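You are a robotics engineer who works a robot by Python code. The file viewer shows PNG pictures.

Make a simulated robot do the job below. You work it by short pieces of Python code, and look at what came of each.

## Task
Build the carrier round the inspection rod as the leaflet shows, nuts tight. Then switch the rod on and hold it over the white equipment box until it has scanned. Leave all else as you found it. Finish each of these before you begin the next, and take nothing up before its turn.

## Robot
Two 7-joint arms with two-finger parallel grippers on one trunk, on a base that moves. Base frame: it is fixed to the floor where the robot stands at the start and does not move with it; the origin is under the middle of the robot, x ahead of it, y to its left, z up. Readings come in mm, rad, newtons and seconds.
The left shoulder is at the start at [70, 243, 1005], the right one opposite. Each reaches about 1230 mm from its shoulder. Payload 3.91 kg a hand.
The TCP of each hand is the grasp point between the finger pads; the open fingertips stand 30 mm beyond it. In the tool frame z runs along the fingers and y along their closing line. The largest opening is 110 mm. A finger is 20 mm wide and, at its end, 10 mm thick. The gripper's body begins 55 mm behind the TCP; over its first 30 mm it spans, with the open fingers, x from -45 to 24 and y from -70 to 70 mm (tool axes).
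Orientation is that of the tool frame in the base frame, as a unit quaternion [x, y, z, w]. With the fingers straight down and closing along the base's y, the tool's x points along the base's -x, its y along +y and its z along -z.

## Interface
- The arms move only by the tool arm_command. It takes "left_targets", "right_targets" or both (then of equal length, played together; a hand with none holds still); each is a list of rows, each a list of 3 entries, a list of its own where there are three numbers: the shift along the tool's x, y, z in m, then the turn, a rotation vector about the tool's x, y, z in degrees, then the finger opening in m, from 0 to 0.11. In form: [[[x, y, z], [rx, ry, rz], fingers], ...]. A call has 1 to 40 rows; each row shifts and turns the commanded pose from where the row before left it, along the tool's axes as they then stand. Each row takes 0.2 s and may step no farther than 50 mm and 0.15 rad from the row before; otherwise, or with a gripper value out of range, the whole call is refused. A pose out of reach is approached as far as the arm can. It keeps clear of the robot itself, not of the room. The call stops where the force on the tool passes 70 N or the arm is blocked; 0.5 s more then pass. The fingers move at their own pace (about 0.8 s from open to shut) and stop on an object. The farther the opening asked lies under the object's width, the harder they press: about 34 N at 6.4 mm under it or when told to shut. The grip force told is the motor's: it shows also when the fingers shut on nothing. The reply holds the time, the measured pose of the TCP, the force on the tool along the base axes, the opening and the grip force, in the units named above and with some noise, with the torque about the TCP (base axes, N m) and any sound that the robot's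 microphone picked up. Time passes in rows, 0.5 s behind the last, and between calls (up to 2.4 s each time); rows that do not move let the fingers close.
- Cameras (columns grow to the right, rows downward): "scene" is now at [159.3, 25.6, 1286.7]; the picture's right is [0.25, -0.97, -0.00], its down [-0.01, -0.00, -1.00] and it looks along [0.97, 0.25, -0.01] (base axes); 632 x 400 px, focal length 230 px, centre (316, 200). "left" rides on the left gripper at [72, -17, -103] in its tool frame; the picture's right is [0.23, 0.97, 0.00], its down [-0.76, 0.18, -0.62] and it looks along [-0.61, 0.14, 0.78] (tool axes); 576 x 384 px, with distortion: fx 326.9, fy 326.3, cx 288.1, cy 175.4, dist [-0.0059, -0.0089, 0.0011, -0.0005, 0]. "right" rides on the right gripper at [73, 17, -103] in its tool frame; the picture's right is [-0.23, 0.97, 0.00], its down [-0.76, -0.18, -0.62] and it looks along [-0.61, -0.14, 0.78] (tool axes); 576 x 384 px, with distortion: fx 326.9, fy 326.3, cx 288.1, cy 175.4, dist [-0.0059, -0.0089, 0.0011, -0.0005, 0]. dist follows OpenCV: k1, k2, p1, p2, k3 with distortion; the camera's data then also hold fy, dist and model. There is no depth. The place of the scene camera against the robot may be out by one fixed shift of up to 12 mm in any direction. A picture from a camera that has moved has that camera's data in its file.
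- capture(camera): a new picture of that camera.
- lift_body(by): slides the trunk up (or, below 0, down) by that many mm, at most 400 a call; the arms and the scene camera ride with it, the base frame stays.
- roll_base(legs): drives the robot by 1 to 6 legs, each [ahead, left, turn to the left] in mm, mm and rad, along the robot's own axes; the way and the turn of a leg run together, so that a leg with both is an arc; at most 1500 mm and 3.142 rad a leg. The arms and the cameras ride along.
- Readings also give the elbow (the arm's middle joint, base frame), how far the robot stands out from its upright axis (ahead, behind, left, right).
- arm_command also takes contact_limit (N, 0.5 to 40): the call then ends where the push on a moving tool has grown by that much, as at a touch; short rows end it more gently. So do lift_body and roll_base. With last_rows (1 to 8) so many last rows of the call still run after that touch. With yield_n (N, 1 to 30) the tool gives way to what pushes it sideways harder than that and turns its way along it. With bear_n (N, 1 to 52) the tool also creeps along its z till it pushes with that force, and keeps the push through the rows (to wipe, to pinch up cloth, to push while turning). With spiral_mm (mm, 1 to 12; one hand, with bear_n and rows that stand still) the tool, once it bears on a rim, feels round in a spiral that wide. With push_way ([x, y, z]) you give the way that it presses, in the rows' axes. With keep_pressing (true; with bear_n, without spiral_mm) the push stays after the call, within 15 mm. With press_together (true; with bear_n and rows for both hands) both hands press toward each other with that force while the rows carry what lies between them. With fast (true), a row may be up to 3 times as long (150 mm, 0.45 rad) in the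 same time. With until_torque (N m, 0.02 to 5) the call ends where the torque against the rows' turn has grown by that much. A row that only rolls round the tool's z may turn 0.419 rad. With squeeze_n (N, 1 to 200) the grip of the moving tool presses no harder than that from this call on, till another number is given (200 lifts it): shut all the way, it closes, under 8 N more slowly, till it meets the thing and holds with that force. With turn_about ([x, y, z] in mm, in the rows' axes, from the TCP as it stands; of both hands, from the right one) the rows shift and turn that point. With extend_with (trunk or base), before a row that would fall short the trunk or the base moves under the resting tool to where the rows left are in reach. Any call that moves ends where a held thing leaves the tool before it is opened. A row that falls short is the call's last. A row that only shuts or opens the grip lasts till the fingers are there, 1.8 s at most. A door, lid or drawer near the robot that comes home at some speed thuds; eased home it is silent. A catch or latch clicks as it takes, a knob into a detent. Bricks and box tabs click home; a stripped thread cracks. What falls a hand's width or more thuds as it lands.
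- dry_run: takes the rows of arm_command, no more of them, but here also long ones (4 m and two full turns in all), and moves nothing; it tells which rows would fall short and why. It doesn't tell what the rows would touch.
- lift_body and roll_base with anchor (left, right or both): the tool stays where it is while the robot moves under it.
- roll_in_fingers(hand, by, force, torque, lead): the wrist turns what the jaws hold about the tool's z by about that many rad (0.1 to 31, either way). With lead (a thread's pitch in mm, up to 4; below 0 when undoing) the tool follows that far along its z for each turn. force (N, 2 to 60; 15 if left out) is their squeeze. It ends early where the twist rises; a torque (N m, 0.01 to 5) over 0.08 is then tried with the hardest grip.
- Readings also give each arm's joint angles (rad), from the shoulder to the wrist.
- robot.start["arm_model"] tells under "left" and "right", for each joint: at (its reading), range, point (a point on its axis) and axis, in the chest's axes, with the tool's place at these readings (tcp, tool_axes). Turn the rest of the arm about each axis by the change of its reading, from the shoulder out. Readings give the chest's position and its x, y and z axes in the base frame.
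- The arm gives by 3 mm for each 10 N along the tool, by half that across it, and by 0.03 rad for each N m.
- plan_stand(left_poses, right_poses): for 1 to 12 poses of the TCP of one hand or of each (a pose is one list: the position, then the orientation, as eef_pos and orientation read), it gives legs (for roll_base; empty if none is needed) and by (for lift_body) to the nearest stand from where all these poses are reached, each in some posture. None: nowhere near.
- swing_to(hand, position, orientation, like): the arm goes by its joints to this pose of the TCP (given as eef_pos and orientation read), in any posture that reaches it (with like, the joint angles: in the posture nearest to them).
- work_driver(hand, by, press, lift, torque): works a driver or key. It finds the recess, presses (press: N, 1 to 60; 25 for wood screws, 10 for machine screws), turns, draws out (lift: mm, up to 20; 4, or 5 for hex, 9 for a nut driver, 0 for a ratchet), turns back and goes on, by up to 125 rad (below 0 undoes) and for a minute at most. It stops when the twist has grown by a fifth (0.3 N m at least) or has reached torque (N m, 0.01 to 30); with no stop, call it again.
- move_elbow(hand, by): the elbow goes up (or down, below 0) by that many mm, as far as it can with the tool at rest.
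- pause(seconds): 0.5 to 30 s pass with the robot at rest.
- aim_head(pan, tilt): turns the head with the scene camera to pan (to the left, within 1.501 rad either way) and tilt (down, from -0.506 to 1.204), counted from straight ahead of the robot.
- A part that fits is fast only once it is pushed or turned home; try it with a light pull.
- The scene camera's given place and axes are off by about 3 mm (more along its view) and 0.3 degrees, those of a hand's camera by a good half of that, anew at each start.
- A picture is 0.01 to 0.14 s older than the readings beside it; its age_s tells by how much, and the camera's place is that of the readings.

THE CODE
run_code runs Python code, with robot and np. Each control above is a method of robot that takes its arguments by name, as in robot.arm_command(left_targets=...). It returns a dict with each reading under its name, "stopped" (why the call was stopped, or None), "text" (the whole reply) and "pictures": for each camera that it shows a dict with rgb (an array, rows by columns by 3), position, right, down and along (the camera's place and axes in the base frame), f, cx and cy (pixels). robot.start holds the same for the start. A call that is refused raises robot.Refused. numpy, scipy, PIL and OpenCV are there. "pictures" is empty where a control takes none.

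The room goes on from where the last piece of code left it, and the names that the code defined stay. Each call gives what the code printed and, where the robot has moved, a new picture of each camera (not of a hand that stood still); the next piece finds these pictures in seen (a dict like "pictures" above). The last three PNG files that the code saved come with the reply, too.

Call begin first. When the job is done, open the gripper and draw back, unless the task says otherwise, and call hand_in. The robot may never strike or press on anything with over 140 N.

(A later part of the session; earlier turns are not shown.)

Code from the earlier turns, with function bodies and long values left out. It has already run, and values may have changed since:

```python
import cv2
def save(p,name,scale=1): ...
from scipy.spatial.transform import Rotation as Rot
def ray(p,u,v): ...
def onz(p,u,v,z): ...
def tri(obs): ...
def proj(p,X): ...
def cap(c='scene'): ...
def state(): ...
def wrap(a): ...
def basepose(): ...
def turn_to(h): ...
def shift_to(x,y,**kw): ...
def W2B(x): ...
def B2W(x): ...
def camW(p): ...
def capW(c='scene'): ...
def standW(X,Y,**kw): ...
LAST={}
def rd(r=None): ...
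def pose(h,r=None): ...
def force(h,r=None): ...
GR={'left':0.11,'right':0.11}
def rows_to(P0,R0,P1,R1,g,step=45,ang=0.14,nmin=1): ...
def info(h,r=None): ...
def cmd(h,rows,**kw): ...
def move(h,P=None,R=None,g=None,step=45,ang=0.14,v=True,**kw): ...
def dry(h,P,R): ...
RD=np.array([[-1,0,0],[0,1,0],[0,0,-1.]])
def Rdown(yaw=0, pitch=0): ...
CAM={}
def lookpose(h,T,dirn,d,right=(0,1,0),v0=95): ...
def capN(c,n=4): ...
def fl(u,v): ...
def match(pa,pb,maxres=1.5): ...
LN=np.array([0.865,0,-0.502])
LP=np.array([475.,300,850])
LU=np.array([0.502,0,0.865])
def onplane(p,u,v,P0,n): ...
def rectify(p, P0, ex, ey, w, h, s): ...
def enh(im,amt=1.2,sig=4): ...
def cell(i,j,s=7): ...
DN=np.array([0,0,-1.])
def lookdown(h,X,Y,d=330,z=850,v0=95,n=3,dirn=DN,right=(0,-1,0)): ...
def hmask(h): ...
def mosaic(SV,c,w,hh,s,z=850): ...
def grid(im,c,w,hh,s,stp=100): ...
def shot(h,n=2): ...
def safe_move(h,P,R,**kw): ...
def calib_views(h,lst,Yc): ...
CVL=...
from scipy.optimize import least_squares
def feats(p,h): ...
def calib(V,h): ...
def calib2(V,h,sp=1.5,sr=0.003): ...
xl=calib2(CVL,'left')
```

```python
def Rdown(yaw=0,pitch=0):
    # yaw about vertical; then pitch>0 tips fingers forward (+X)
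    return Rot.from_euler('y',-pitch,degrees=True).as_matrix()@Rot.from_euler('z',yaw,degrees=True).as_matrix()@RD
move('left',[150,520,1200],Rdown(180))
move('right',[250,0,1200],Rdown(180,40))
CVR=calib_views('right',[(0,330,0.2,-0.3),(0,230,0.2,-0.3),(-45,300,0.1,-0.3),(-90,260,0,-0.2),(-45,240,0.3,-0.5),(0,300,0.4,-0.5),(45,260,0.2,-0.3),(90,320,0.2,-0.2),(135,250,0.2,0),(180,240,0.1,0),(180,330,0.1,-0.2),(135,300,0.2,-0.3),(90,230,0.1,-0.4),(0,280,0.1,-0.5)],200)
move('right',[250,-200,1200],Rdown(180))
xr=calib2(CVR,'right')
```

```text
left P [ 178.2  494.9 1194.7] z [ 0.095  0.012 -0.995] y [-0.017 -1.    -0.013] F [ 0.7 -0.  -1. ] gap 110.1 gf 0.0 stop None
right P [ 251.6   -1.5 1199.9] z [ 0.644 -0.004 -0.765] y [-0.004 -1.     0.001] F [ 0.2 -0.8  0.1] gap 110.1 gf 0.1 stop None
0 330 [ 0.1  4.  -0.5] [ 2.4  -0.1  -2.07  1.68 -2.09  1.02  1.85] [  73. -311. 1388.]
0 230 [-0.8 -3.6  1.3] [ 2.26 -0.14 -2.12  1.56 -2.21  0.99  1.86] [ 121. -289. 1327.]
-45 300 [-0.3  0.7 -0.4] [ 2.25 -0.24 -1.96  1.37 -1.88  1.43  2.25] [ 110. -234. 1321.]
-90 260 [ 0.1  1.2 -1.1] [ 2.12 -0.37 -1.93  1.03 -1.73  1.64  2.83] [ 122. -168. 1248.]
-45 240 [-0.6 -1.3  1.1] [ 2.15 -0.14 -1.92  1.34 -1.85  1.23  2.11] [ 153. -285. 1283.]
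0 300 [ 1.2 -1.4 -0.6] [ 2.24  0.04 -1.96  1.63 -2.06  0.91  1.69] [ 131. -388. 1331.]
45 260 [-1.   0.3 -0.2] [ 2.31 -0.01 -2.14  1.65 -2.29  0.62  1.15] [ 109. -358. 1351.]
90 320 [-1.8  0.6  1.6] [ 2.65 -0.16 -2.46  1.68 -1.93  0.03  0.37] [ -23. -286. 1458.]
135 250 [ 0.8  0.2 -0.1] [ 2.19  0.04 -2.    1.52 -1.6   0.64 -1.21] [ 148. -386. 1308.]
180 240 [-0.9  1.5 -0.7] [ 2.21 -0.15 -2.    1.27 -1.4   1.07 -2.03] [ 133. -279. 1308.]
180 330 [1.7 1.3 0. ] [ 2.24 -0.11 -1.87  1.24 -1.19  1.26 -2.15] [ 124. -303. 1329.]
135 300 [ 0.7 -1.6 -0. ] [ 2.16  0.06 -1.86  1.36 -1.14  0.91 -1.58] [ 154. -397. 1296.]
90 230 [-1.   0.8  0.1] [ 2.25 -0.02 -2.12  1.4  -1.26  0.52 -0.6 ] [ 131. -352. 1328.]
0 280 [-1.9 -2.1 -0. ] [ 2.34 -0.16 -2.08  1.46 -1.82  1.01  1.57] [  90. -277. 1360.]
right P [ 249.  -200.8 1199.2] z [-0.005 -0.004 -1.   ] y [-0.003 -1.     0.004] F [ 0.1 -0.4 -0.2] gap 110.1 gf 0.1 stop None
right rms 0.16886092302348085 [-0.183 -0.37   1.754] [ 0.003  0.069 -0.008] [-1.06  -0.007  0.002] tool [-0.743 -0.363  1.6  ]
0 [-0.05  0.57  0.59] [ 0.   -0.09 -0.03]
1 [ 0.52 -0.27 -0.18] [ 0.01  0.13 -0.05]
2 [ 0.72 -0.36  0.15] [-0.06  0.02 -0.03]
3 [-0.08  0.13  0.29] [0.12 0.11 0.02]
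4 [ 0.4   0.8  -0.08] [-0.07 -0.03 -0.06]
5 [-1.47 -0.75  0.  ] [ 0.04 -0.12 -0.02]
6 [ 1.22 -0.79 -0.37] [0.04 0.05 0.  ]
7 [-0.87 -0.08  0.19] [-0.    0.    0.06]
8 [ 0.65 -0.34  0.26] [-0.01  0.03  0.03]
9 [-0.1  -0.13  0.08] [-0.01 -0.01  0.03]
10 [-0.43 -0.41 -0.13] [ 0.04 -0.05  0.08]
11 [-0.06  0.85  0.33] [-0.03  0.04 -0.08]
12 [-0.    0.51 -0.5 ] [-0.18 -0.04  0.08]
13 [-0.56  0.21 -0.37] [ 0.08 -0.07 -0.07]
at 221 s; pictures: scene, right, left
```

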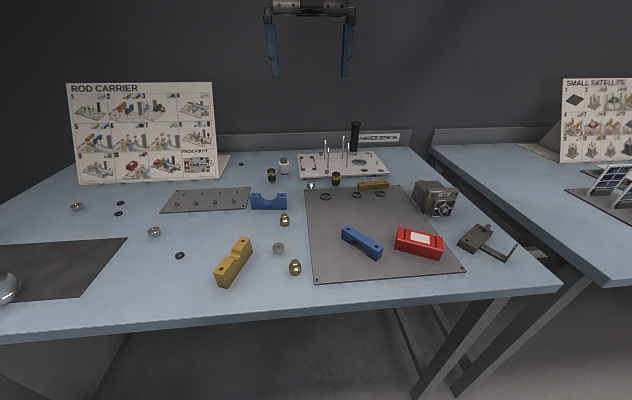

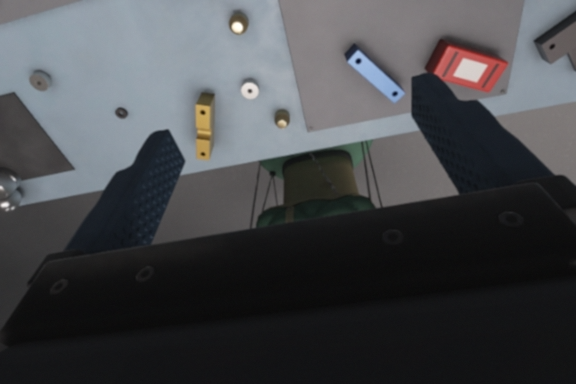

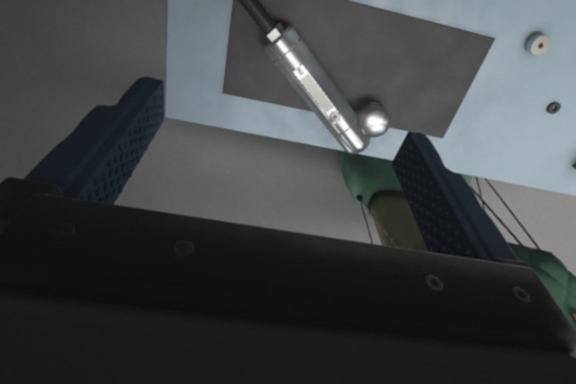

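```python
NOM={};CAL={}
for h,V,x in(('left',CVL,xl),('right',CVR,xr)):
    pos=np.mean([p['TR'].T@(p['position']-p['TP']) for p in V],0)
    M=Rot.from_matrix([p['TR'].T@np.array([p['right'],p['down'],p['along']]).T for p in V]).mean().as_matrix()
    NOM[h]=(pos,M);CAL[h]=(pos+M@x[:3],M@Rot.from_rotvec(x[3:6]).as_matrix());print(h,pos,CAL[h][0])
    CAM[h]=dict(pos=CAL[h][0],M=CAL[h][1])
def setcam(p,P,R):
    h=p['h'];q=dict(p);q['TP']=P;q['TR']=R;q['position']=P+R@CAL[h][0];M=R@CAL[h][1]
    q['right'],q['down'],q['along']=M.T;return q
def shot(h,n=3,fresh=True):
    r=rd() if fresh else LAST['r'];p=capN(h,n);p['h']=h;P1,R1=pose(h,r)
    R2=np.array([p['right'],p['down'],p['along']]).T@NOM[h][1].T
    R=Rot.from_matrix([R1,R2]).mean().as_matrix();P2=p['position']-R@NOM[h][0]
    return setcam(p,(P1+P2)/2,R)
def toolcam(p): return setcam(p,np.zeros(3),np.eye(3))
def look(h,T,d,dirn=DN,right=(0,-1,0),v0=95):
    P,R=lookpose(h,T,dirn,d,right=right,v0=v0)
    r=safe_move(h,P,R)
    if r is None: return None
    if r['stopped']: info(h)
    return shot(h)
PV=[]
for T,d,dirn in [([530,-270,865],300,DN),([530,-400,865],310,DN),([530,-330,890],280,[0.7,0,-0.7]),([530,-330,890],280,[0.6,-0.5,-0.6]),([530,-330,890],280,[0.6,0.5,-0.6])]:
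    dirn=np.array(dirn,float);rt=np.array([0,-1.,0]) if dirn[0]==0 else np.cross(dirn,[0,0,1])
    p=look('right',T,d,dirn,rt);print(pose('right')[0]);PV.append(p)
def stack(ps,s=2.5,rows=(0,230),cols=(0,576)):
    return np.vstack([cv2.resize(p['rgb'][rows[0]:rows[1],cols[0]:cols[1]],None,fx=s,fy=s,interpolation=cv2.INTER_CUBIC) for p in ps if p is not None])
save(stack(PV[:2]),'a.png');save(stack(PV[2:]),'b.png')
```

```text
left [  72.863  -16.707 -102.84 ] [  73.024  -16.465 -100.628]
right [  72.697   17.118 -102.953] [  71.957   16.756 -101.351]
[ 507.523 -266.082 1044.7  ]
[ 505.962 -400.876 1049.6  ]
[ 402.354 -329.108  984.5  ]
[ 424.061 -238.075  967.4  ]
SKIP right hand would fall short: row 6, 7, 8, 9, 10 (row 6: joint 5 at its end (1 is at the shoulder); short by 18.0 mm and 0.14 rad; another posture of the arm reaches the last pose; with extend_with the
[ 424.061 -238.075  967.4  ]
at 231 s; pictures: scene, right, a.png, b.png
```

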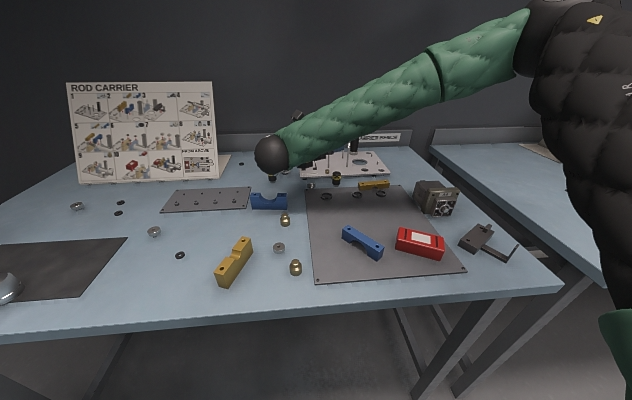

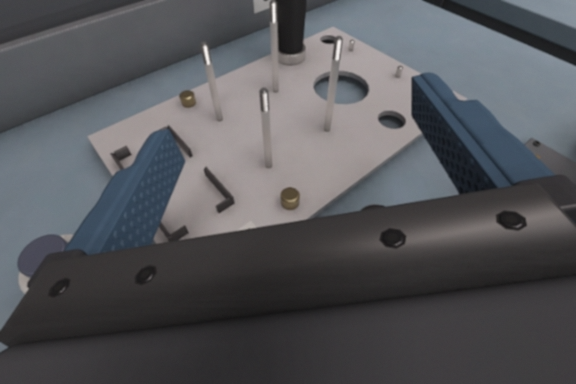

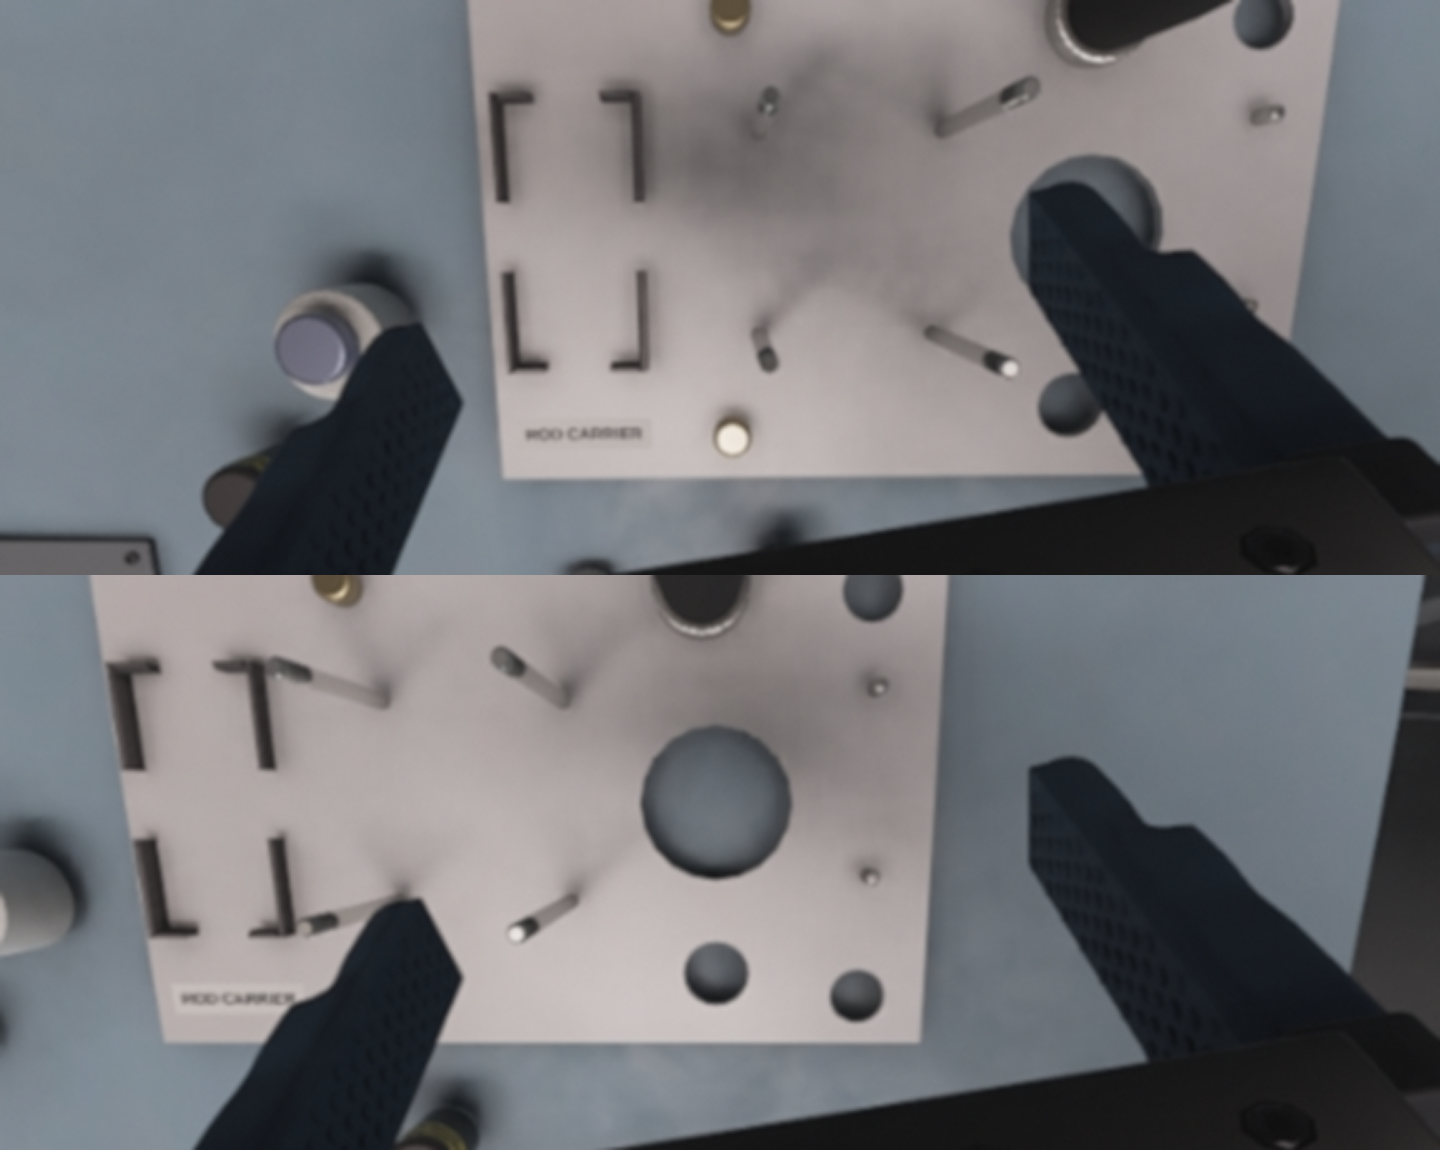

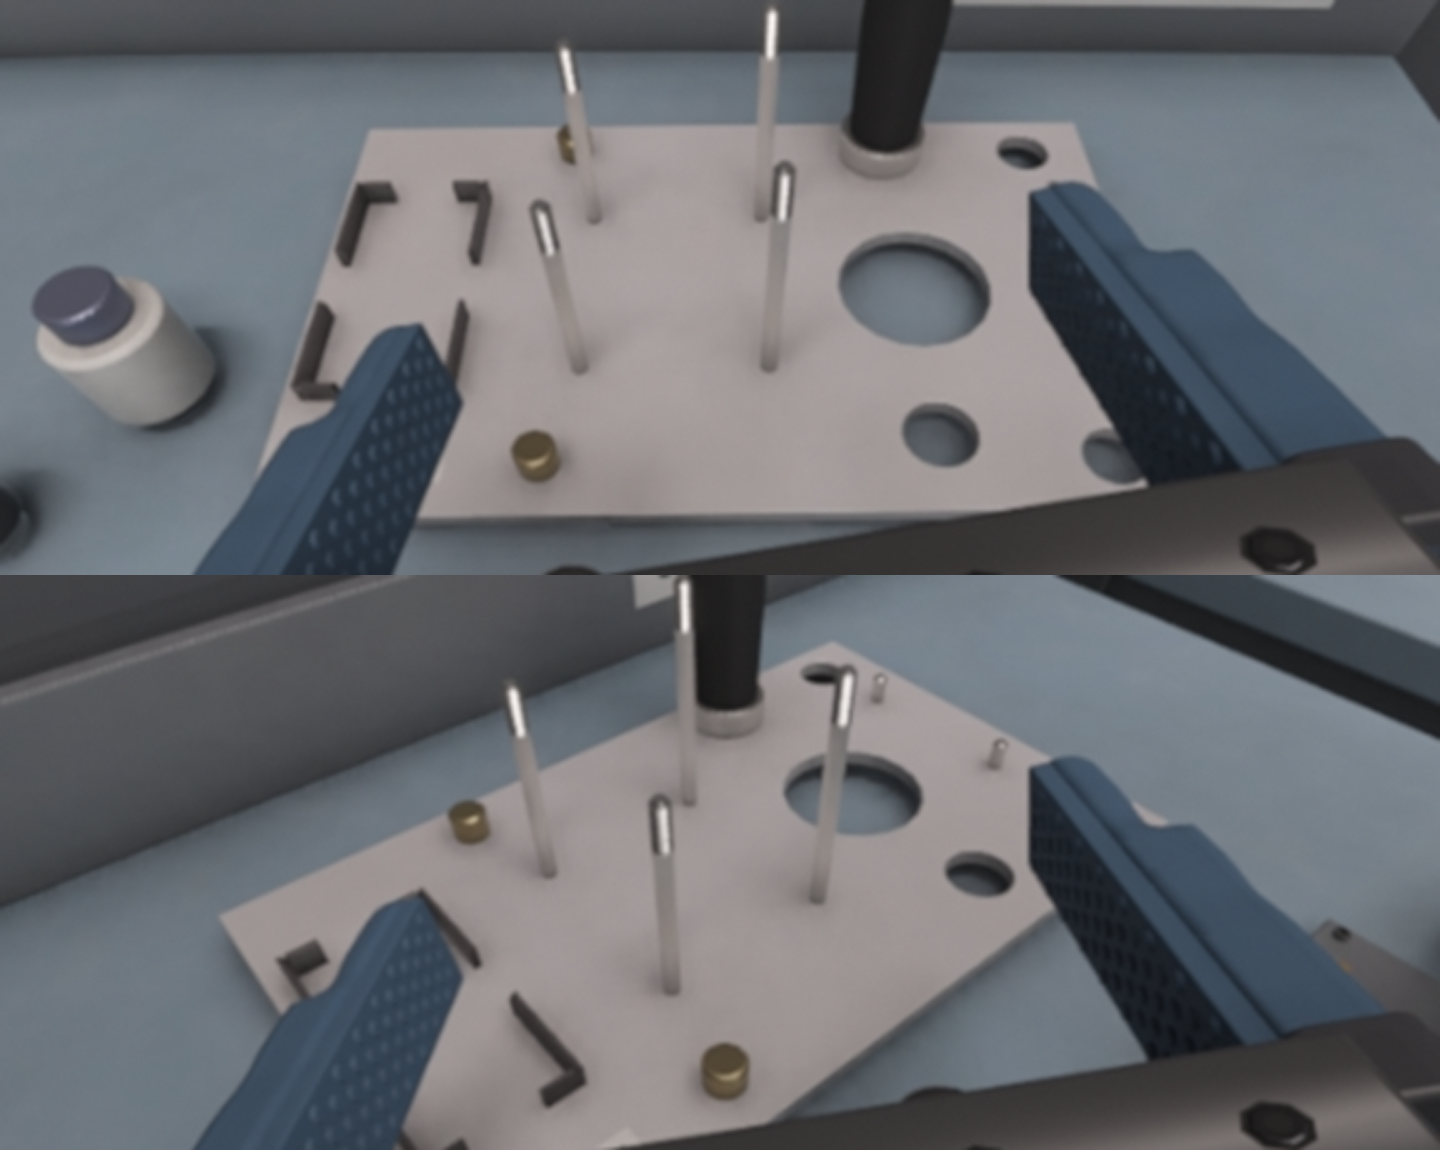

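```python
move('right',pose('right')[0]+[-30,0,150]);move('right',[300,-250,1150],Rdown(180))
def sp(p,U,V,s=2.5,off=0): return (p,(U+.5)/s-.5,(V-off+.5)/s-.5)
def T4(*a): return tri([sp(PV[i],*x,off=575*(i%2)) for i,x in enumerate(a) if x is not None])
N_=None
F0=dict(At=T4((768,361),(306,928),(541,208),(660,803)),Ab=T4((760,333),N_,(579,368),(671,988)),
Bt=T4((770,97),(277,666),(564,47),(512,687)),Bb=T4((760,130),(383,701),(594,217),(548,872)),
Ct=T4((1010,368),(516,934),(785,168),(848,672)),Cb=T4((932,332),(574,899),(769,366),(818,897)),
Dt=T4((1031,87),(501,657),(772,9),(685,580)),Db=T4((942,130),(564,701),(762,216),(689,800)),
pegN=T4((732,439),N_,(535,448),(725,1062)),pegF=T4((730,9),N_,N_,(467,813)),
big=T4((1086,232),(716,802),(914,288),(853,793)),sens=T4((1070,405),(716,972),(941,435),(979,874)),
lampF=T4((1262,18),(873,590),(1022,153)),pinF=T4((1276,114),(880,687),N_,(881,679)),pinN=T4(N_,(871,876),N_,(1001,745)),
cNL=T4((503,479),(164,1042)),cFL=T4(N_,N_,(369,129),(220,915)),cFR=T4(N_,N_,(1074,122),(833,641)),
thrA=T4(N_,N_,(550,252),(664,851)),thrC=T4(N_,N_,(780,217),(842,723)))
for k,v in F0.items(): print(k,v[0].round(1),v[1])
print(onz(*sp(PV[1],857,995,off=575),864),onz(*sp(PV[1],920,1042,off=575),864))
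```

```text
right P [ 391.3 -241.3 1118.2] z [ 0.75  -0.623 -0.224] y [-0.582 -0.781  0.225] F [0.4 1.4 0.2] gap 110.1 gf 0.1 stop None
right P [ 300. -250. 1147.] z [ 0.003  0.003 -1.   ] y [-0.003 -1.    -0.003] F [-0.2  0.8 -0.2] gap 110.1 gf 0.1 stop None
At [ 498.5 -280.3  936. ] [1.4, 1.0, 0.9, 0.3]
Ab [ 499.2 -280.5  863.9] [0.2, 0.4, 0.4]
Bt [ 569.7 -280.   936. ] [1.1, 0.5, 0.4, 0.5]
Bb [ 570.  -280.   864.9] [0.7, 1.0, 0.2, 0.4]
Ct [ 498.5 -344.7  948.5] [0.9, 0.7, 0.5, 0.0]
Cb [ 499.2 -345.3  864.2] [1.1, 0.7, 0.3, 0.7]
Dt [ 569.9 -344.5  948.2] [1.0, 0.4, 0.3, 0.7]
Db [ 570.1 -344.5  865.1] [1.2, 1.0, 0.5, 0.6]
pegN [ 461.2 -270.8  873.5] [1.0, 0.8, 0.3]
pegF [ 607.  -269.4  874.3] [0.4, 0.4]
big [ 535.1 -399.2  862.9] [1.1, 0.5, 0.3, 0.6]
sens [ 471.4 -399.4  863.7] [1.0, 0.4, 0.6, 0.4]
lampF [ 607.3 -453.   863.4] [0.9, 0.9, 0.5]
pinF [ 574.1 -455.   874.9] [1.1, 1.0, 0.4]
pinN [ 508.9 -455.3  875.2] [0.0, 0.0]
cNL [ 442.  -180.8  862.7] [0.5, 0.5]
cFL [ 622.9 -181.7  865.2] [0.0, 0.0]
cFR [ 626.4 -479.   864.4] [0.1, 0.1]
thrA [ 498.2 -280.8  920.4] [0.5, 0.5]
thrC [ 498.1 -344.8  933. ] [0.3, 0.3]
[ 462.321 -454.19   864.   ] [ 443.518 -479.842  864.   ]
at 237 s; pictures: scene, right
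```

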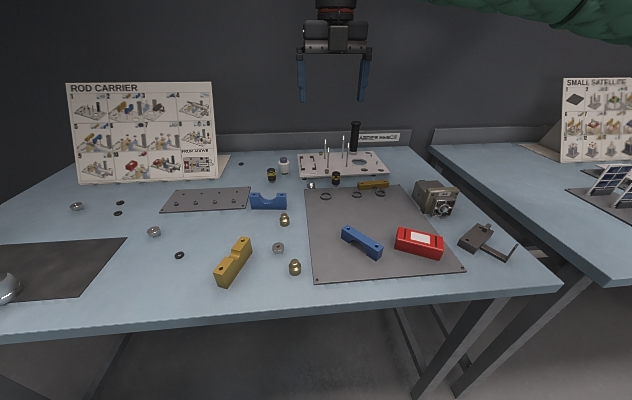

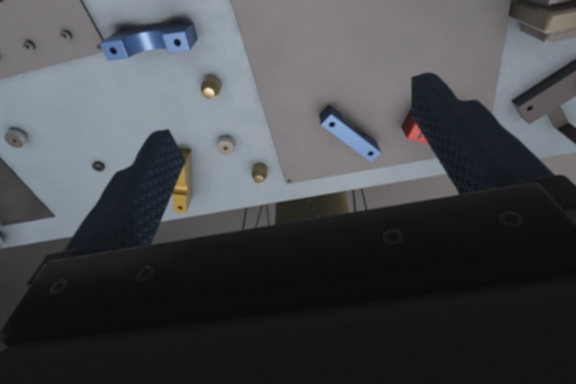

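```python
rd(robot.aim_head(pan=-0.1,tilt=0.1))
ims=[]
for yaw in (180,90):
    safe_move('right',[130,-200,1170],Rdown(yaw)); p=capN('scene',4);P,R=pose('right')
    im=rectify(p,P+[0,0,100],[0,-1,0],[0,0,-1],280,300,2.8);im=np.clip(im*2.0,0,255).astype(np.uint8)
    for k in range(-100,101,50): cv2.line(im,(int((140+k)*2.8),0),(int((140+k)*2.8),840),(90,90,0),1)
    for k in range(0,251,50): cv2.line(im,(0,int((250-k)*2.8)),(784,int((250-k)*2.8)),(90,90,0),1)
    ims.append(im)
save(np.hstack(ims),'a.png');print(LAST['r']['right_joint angles'])
```

```text
[2.552, 0.618, -1.89, 2.091, -0.754, 1.48, 2.873]
at 243 s; pictures: scene, right, a.png
```

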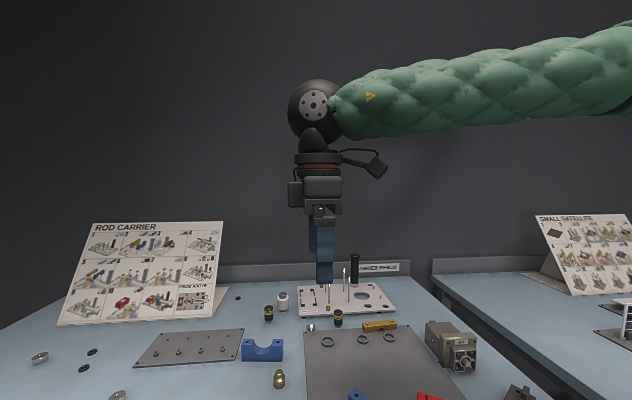

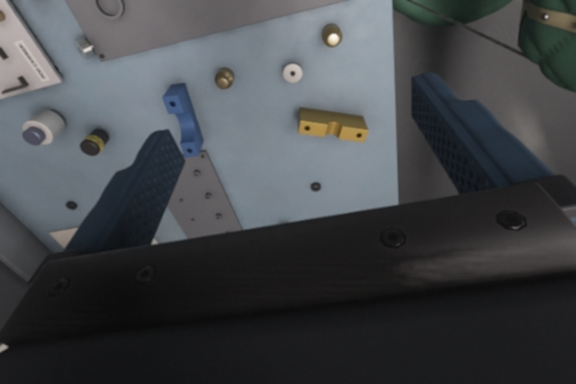

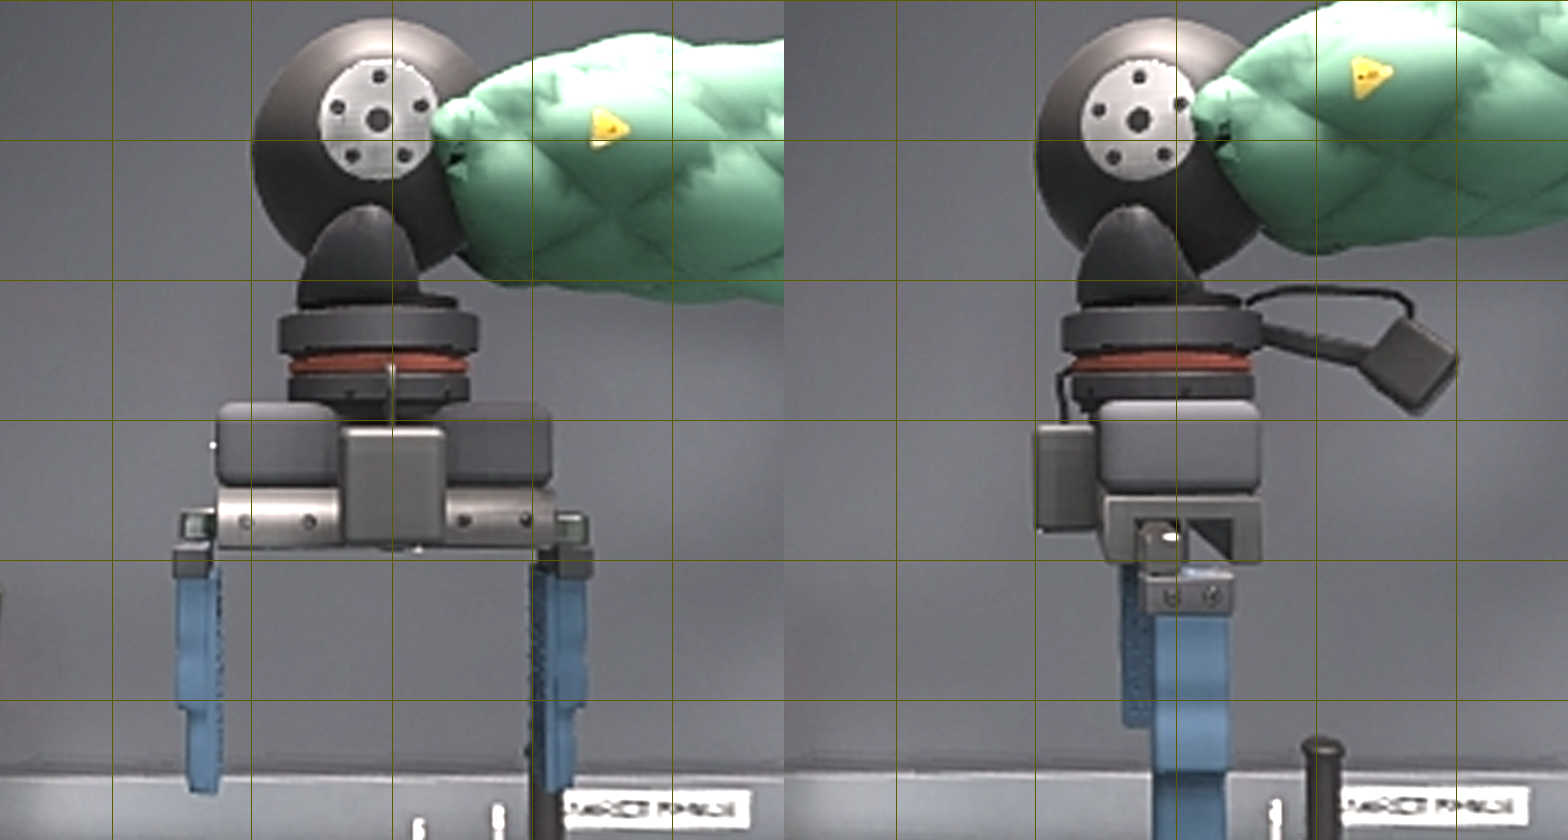

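```python
rd(robot.aim_head(pan=-0.1,tilt=0.65))
safe_move('right',[160,-100,1100],Rdown(180))
def zoom(p,T,w=120,hh=None,s=6,yaw=0,gr=10,gain=None):
    hh=hh or w
    c,sn=np.cos(np.radians(yaw)),np.sin(np.radians(yaw))
    im=rectify(p,T,[sn,-c,0],[-c,-sn,0],w,hh,s).astype(float)
    im=np.clip(im*(gain or 230/np.percentile(im,99)),0,255).astype(np.uint8)
    if gr:
        for a in np.arange(-(w//2//gr)*gr,w/2,gr):
            for b in np.arange(-(hh//2//gr)*gr,hh/2,gr):
                u,v=int(round((a+w/2)*s-.5)),int(round((b+hh/2)*s-.5))
                cv2.drawMarker(im,(u,v),(255,0,0) if a==0 and b==0 else (0,255,0),cv2.MARKER_CROSS,9 if a==0 and b==0 else 3,1)
    return im
YV=[look('right',[105,-45,880],230),look('right',[105,-45,880],230,[-0.4,0,-0.9]),look('right',[105,-45,880],230,[-0.2,0.45,-0.9],right=[0.7,-0.7,0])]
save(stack(YV),'a.png')
```

```text
at 254 s; pictures: scene, right, a.png
```

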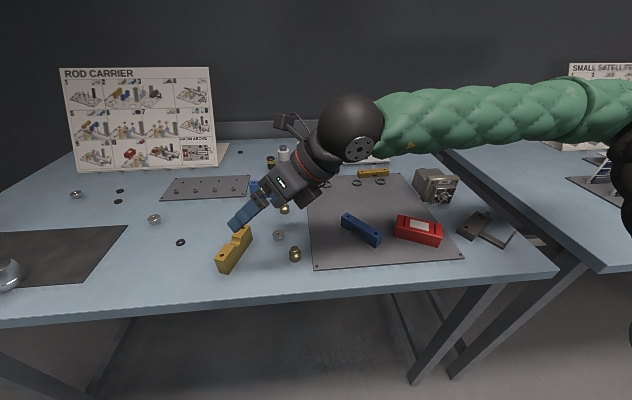

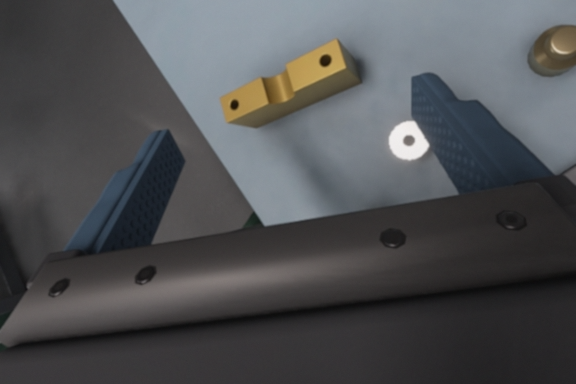

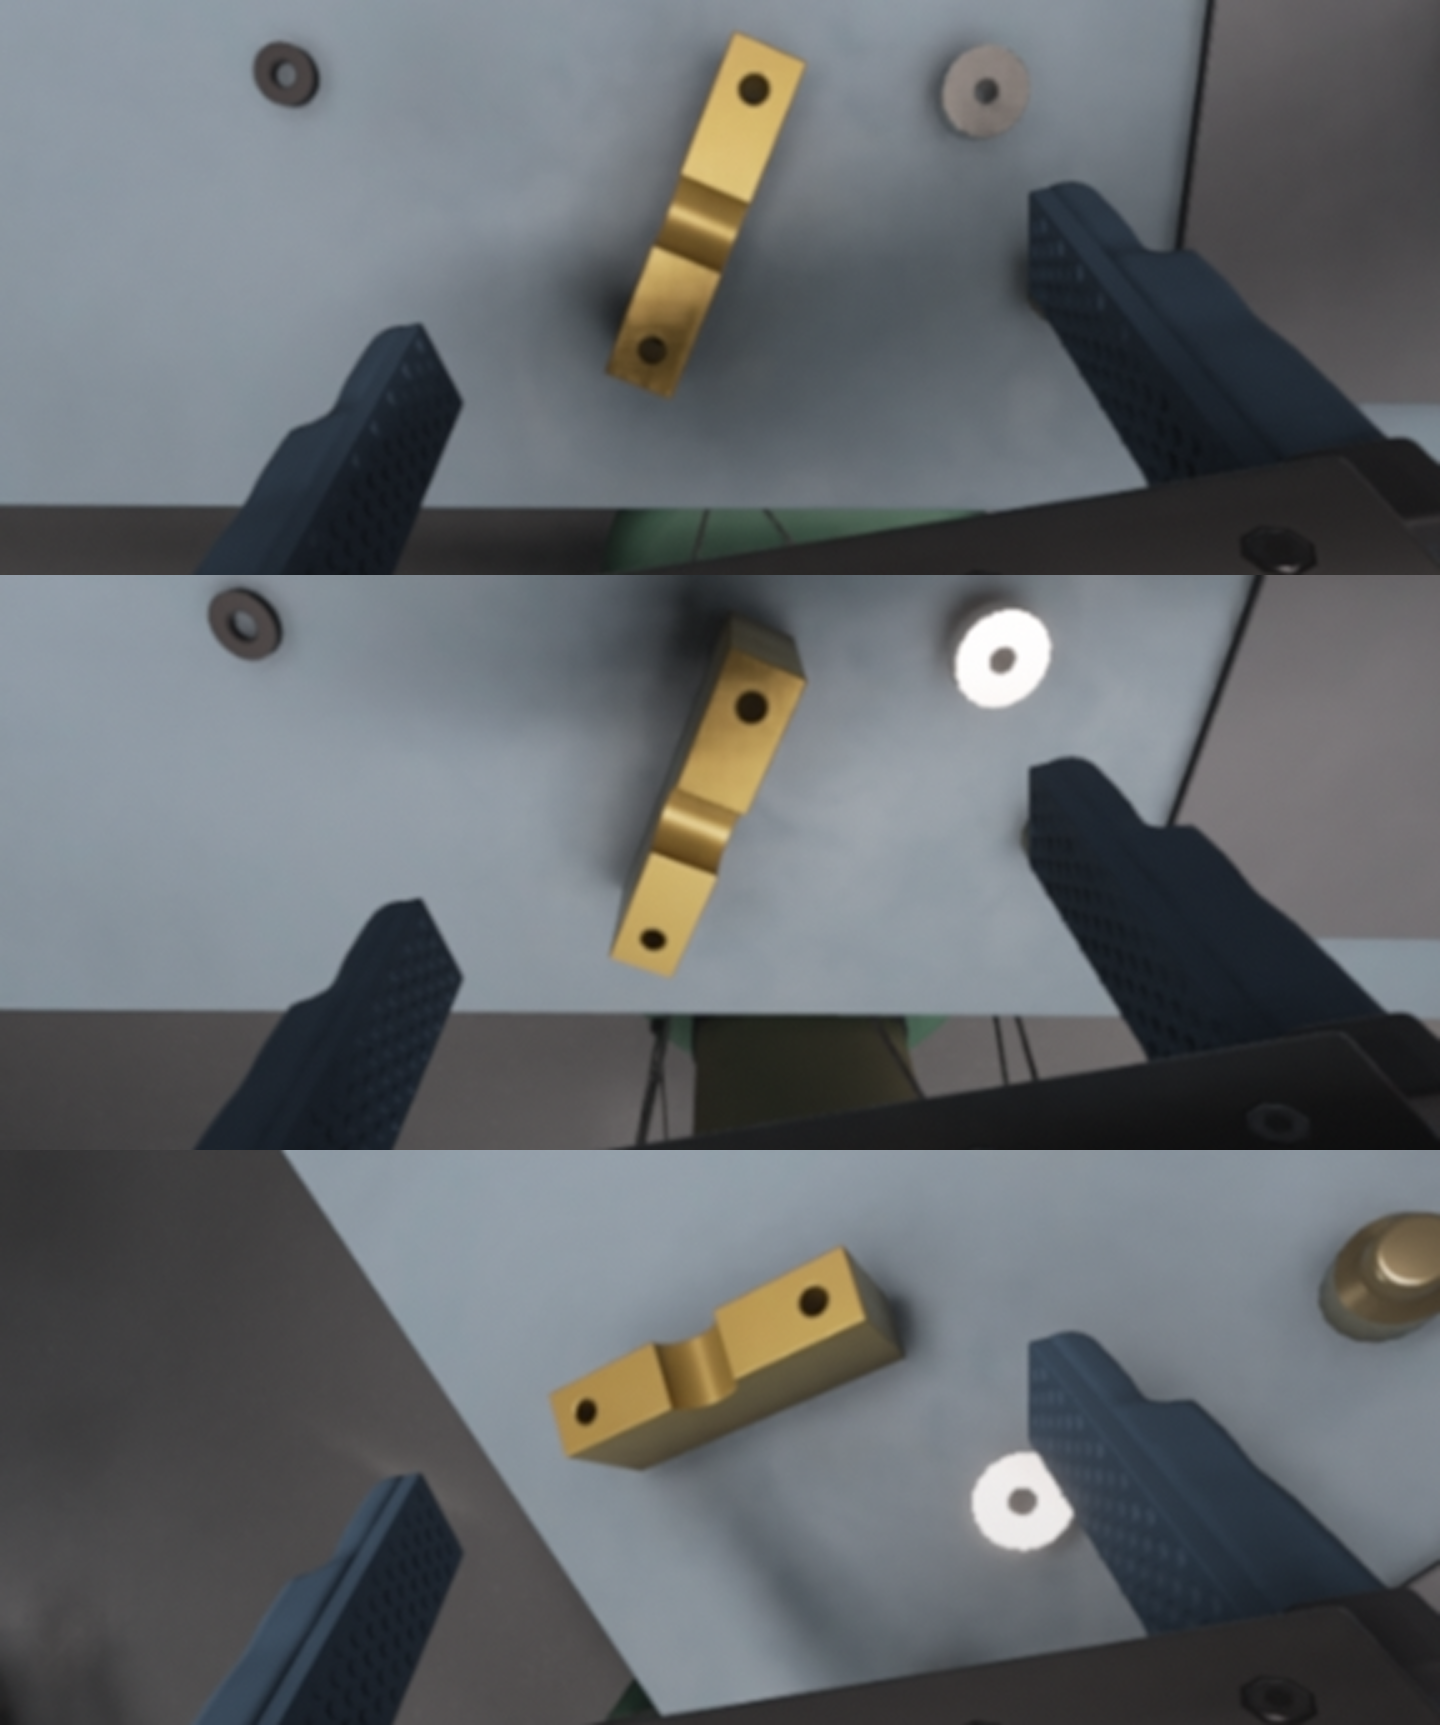

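```python
def TS(V,*a,**k):
    X,res=tri([sp(V[i],*x,off=575*i) for i,x in enumerate(a) if x is not None]);print(X.round(1),res);return X
h1=TS(YV,(754,89),(751,707),(813,1301));h2=TS(YV,(652,350),(653,939),(586,1411))
print(np.linalg.norm(h1-h2),(h1+h2)/2,np.degrees(np.arctan2(*(h1-h2)[1::-1])))
c1=TS(YV,(736,31),(733,650),(843,1245));c2=TS(YV,(806,63),(806,681),(866,1317));c3=TS(YV,(671,399),(673,978),(569,1459));c4=TS(YV,(605,372),(610,956),(549,1393))
print(np.linalg.norm(c1-c2),np.linalg.norm(c2-c3))
TS(YV,None,(793,637),(904,1356))
print('nut');TS(YV,(987,91),(1002,660),(1022,1501));print('washer');TS(YV,(286,74),(245,624))
YS=dict(c=(h1+h2)/2,yaw=np.degrees(np.arctan2(*(h1-h2)[1::-1])))
safe_move('right',[200,-100,1050],Rdown(180))
BV=[look('right',[305,-90,880],230),look('right',[305,-90,880],230,[-0.45,0,-0.9]),look('right',[305,-90,880],240,[0.0,0.4,-0.9],right=[0.7,-0.7,0])]
save(stack(BV),'a.png')
```

```text
[139.7 -52.7 891.8] [0.5, 0.3, 0.2]
[ 74.1 -25.9 891.5] [0.6, 0.5, 0.2]
70.84792131395457 [106.881 -39.285 891.613] -22.221078526229363
[153.  -48.3 892.5] [0.6, 0.6, 0.5]
[145.9 -65.5 891.7] [0.4, 0.5, 0.5]
[ 60.1 -31.  890.2] [1.0, 0.7, 0.4]
[ 68.3 -13.1 891.7] [0.6, 0.6, 0.2]
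18.635852373100903 92.43971049381611
[145.8 -65.4 851.2] [0.1, 0.1]
nut
[ 143.7 -119.4  864.1] [0.4, 0.5, 0.4]
washer
[150.2  81.5 855.2] [0.7, 0.7]
at 264 s; pictures: scene, right, a.png
```

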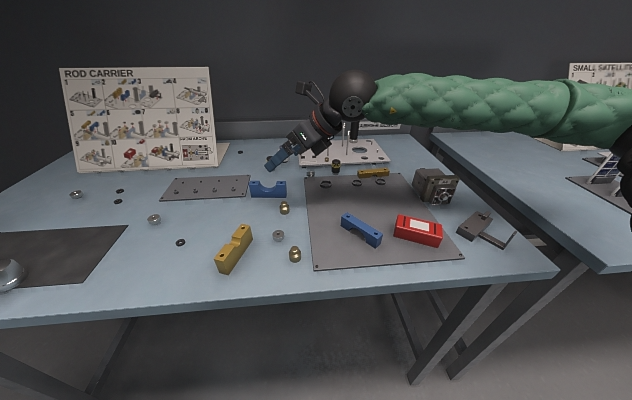

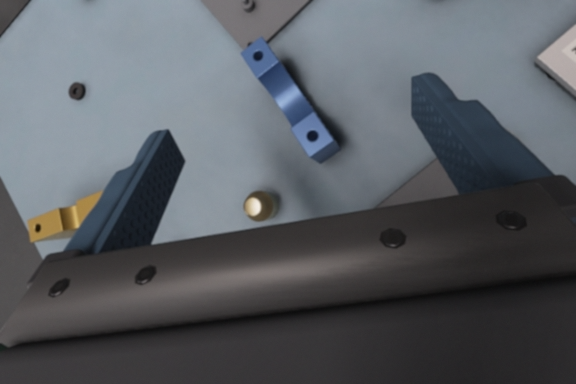

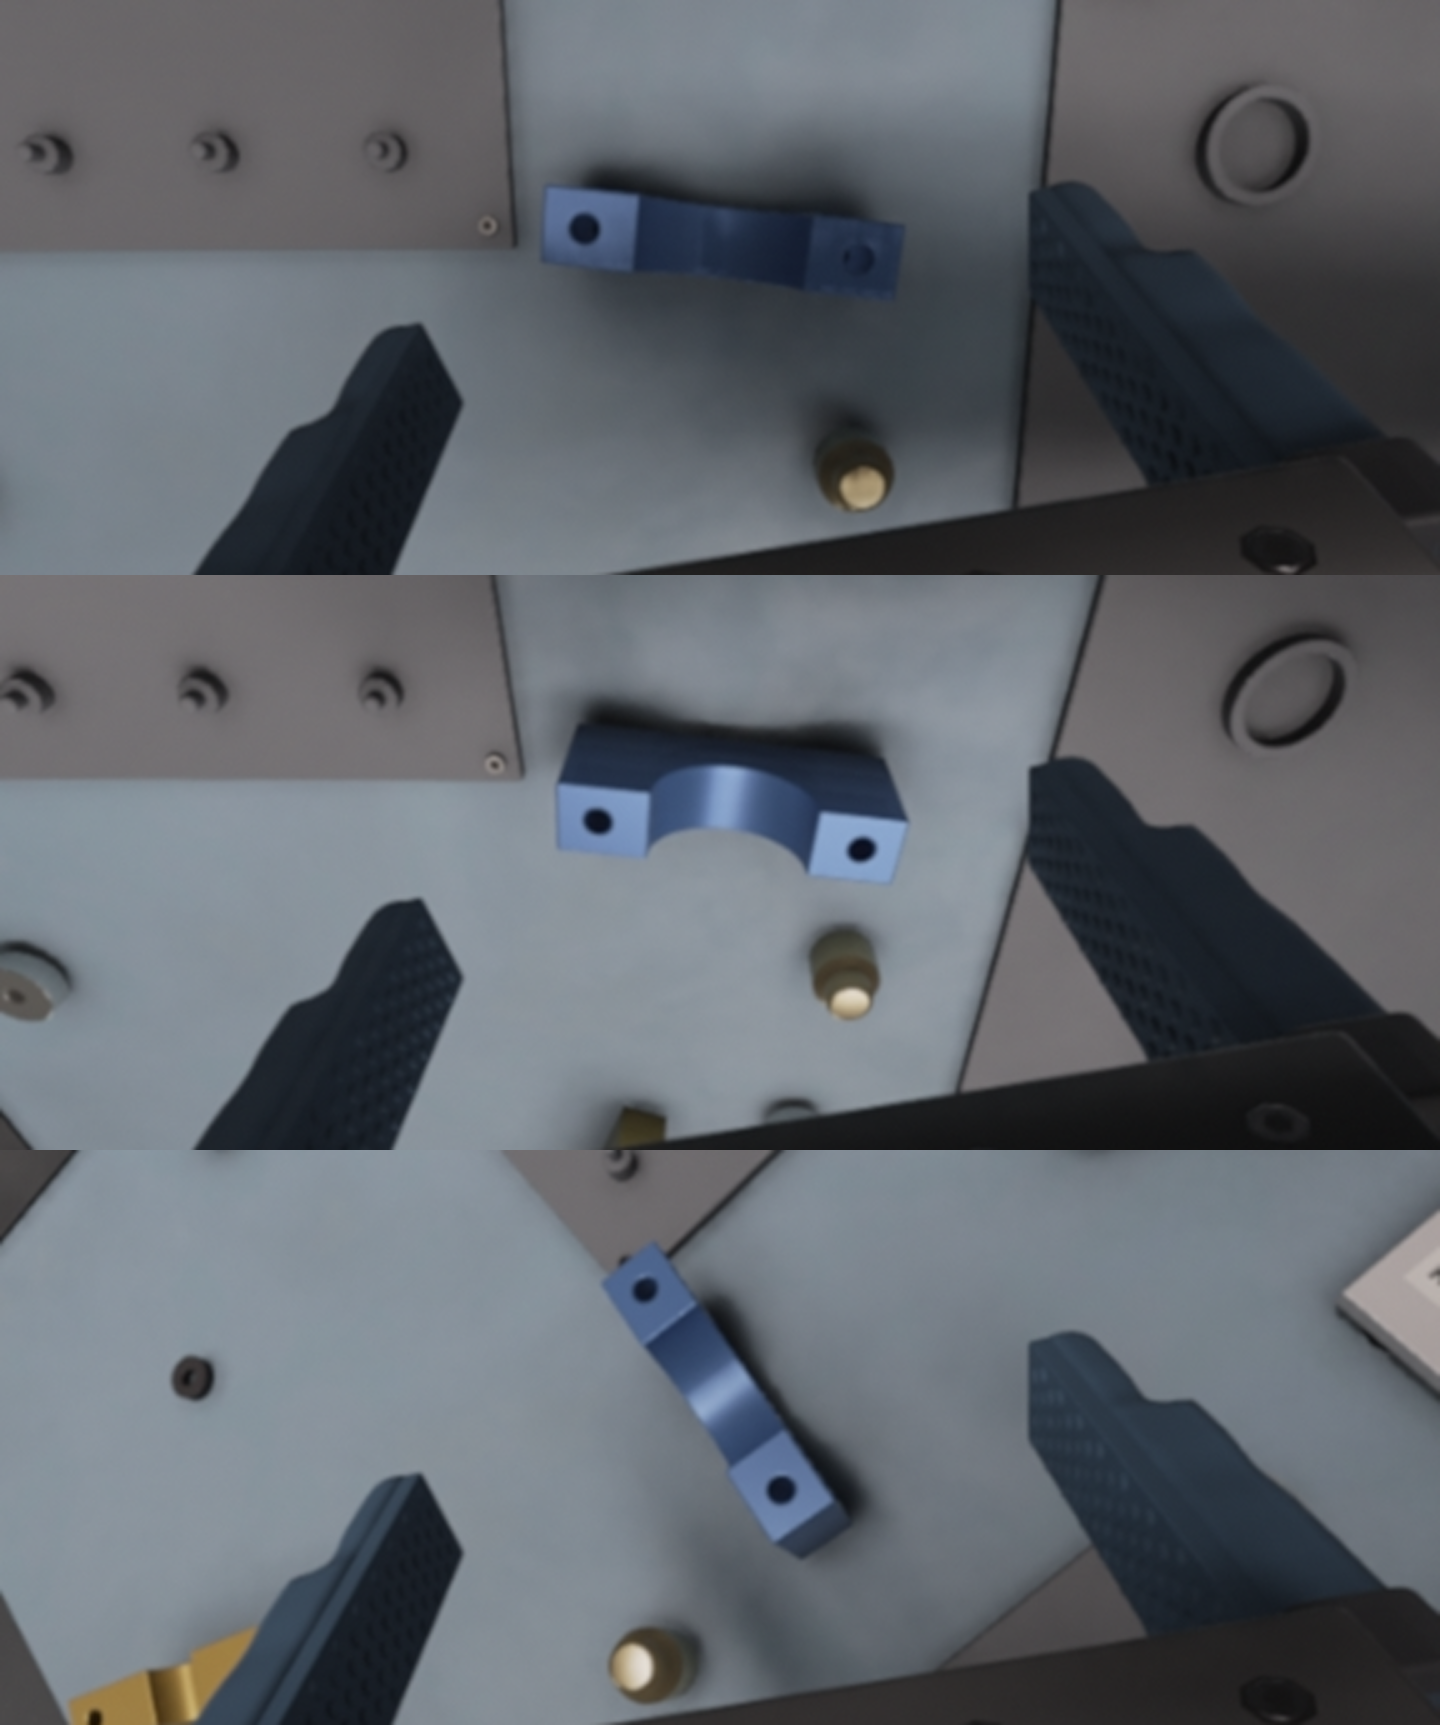

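```python
h1=TS(BV,(585,229),(598,821),(645,1289));h2=TS(BV,(858,260),(861,849),(781,1490))
BS=dict(c=(h1+h2)/2,yaw=np.degrees(np.arctan2(*(h1-h2)[1::-1])));print(np.linalg.norm(h1-h2),BS)
print('weight');TS(BV,(862,487),(850,1002),(634,1666))
def fused(h,r=None):
    P1,R1=pose(h,r);p=capW(h)
    R2=np.array([p['right'],p['down'],p['along']]).T@NOM[h][1].T
    R=Rot.from_matrix([R1,R2]).mean().as_matrix();P2=p['position']-R@NOM[h][0]
    return (P1+P2)/2,R
safe_move('right',[200,-60,1050],Rdown(180))
GR['right']=0.045
safe_move('right',[YS['c'][0],YS['c'][1],960],Rdown(180+YS['yaw']))
P0,R0=fused('right');print(P0)
for d in [(0,0,0),(0,0,0),(1,0,0),(1,0,0),(1,0,0),(1,0,0),(-1,0,0),(-1,0,0),(-1,0,0),(-1,0,0),(0,1,0),(0,1,0),(0,1,0),(0,-1,0),(0,-1,0),(0,-1,0)]:
    r=cmd('right',[[[x/1000 for x in d],[0,0,0],0.045]]);P,R=fused('right');p=capN('right',2);p['h']='right';p=setcam(p,P0,R0)
    im=cv2.cvtColor(rectify(p,[*YS['c'][:2],891.6],[0,-1,0],[-1,0,0],60,110,4),cv2.COLOR_RGB2GRAY).astype(np.float32)
    if d==(0,0,0): ref=im
    Wm=np.eye(2,3,dtype=np.float32);cv2.findTransformECC(ref,im,Wm,cv2.MOTION_TRANSLATION)
    print(d,(R0.T@(pose('right')[0]-P0)).round(2),(R0.T@(P-P0)).round(2),np.degrees(Rot.from_matrix(R0.T@R).as_rotvec()).round(2),'vis',(R0.T@np.array([Wm[1,2],Wm[0,2],0])/4).round(2))
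```

```text
[308.4 -57.4 892.7] [0.6, 0.3, 0.4]
[ 299.9 -127.3  891.5] [0.4, 0.2, 0.4]
70.44496514510064 {'c': array([304.144, -92.337, 892.086]), 'yaw': np.float64(83.13371490133675)}
weight
[ 234.  -133.1  876.8] [0.4, 0.2, 0.3]
[107.321 -37.413 958.143]
(0, 0, 0) [-0.56  0.36  0.84] [-0.23 -0.4   0.2 ] [-0.01 -0.   -0.1 ] vis [-0. -0.  0.]
(0, 0, 0) [-0.54  0.46  1.04] [-0.21 -0.29  0.4 ] [-0.01 -0.01 -0.1 ] vis [ 0.  0. -0.]
(1, 0, 0) [0.25 1.6  0.24] [ 0.22  0.84 -0.23] [-0.03  0.02 -0.15] vis [0.27 0.11 0.  ]
(1, 0, 0) [2.41 1.19 1.04] [2.36 0.54 0.81] [-0.01  0.01 -0.11] vis [ 0.51 -0.03  0.  ]
(1, 0, 0) [ 2.47  0.56 -0.16] [ 2.68  0.3  -0.65] [-0.08 -0.02 -0.09] vis [0.65 0.01 0.  ]
(1, 0, 0) [3.85 2.49 0.74] [4.07 1.4  0.1 ] [-0.07 -0.03 -0.09] vis [ 0.68 -0.06  0.  ]
(-1, 0, 0) [2.01 2.11 0.54] [3.08 1.52 0.45] [-0.01 -0.01 -0.15] vis [0.68 0.01 0.  ]
(-1, 0, 0) [2.58 1.46 1.64] [2.72 0.8  0.71] [-0.03  0.01 -0.13] vis [0.56 0.09 0.  ]
(-1, 0, 0) [1.05 1.1  1.04] [1.23 0.12 0.11] [-0.02  0.02 -0.14] vis [ 0.11 -0.05  0.  ]
(-1, 0, 0) [-0.38  1.55  1.34] [-0.22  1.07  0.09] [-0.05 -0.03 -0.09] vis [-0.08  0.17 -0.  ]
(0, 1, 0) [0.7  2.21 0.24] [ 0.54  2.05 -0.16] [ 0.03 -0.01 -0.17] vis [ 0.02  0.38 -0.  ]
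(0, 1, 0) [-0.45  3.    0.23] [ 0.3   2.42 -0.58] [-0.02 -0.04 -0.12] vis [-0.06  0.46 -0.  ]
(0, 1, 0) [-0.14  3.44  0.73] [-0.02  2.93 -0.24] [-0.05  0.01 -0.17] vis [-0.31  0.56 -0.  ]
(0, -1, 0) [0.18 3.47 0.23] [ 0.1   3.4  -0.01] [ 0.    0.   -0.15] vis [-0.04  0.48 -0.  ]
(0, -1, 0) [ 0.47  1.65 -0.06] [ 0.49  1.18 -0.7 ] [-0.04 -0.   -0.15] vis [-0.24  0.38 -0.  ]
(0, -1, 0) [-1.13  0.6   1.64] [-0.32  0.55  0.67] [-0.05  0.02 -0.18] vis [-0.26  0.17 -0.  ]
at 276 s; pictures: scene, right
```

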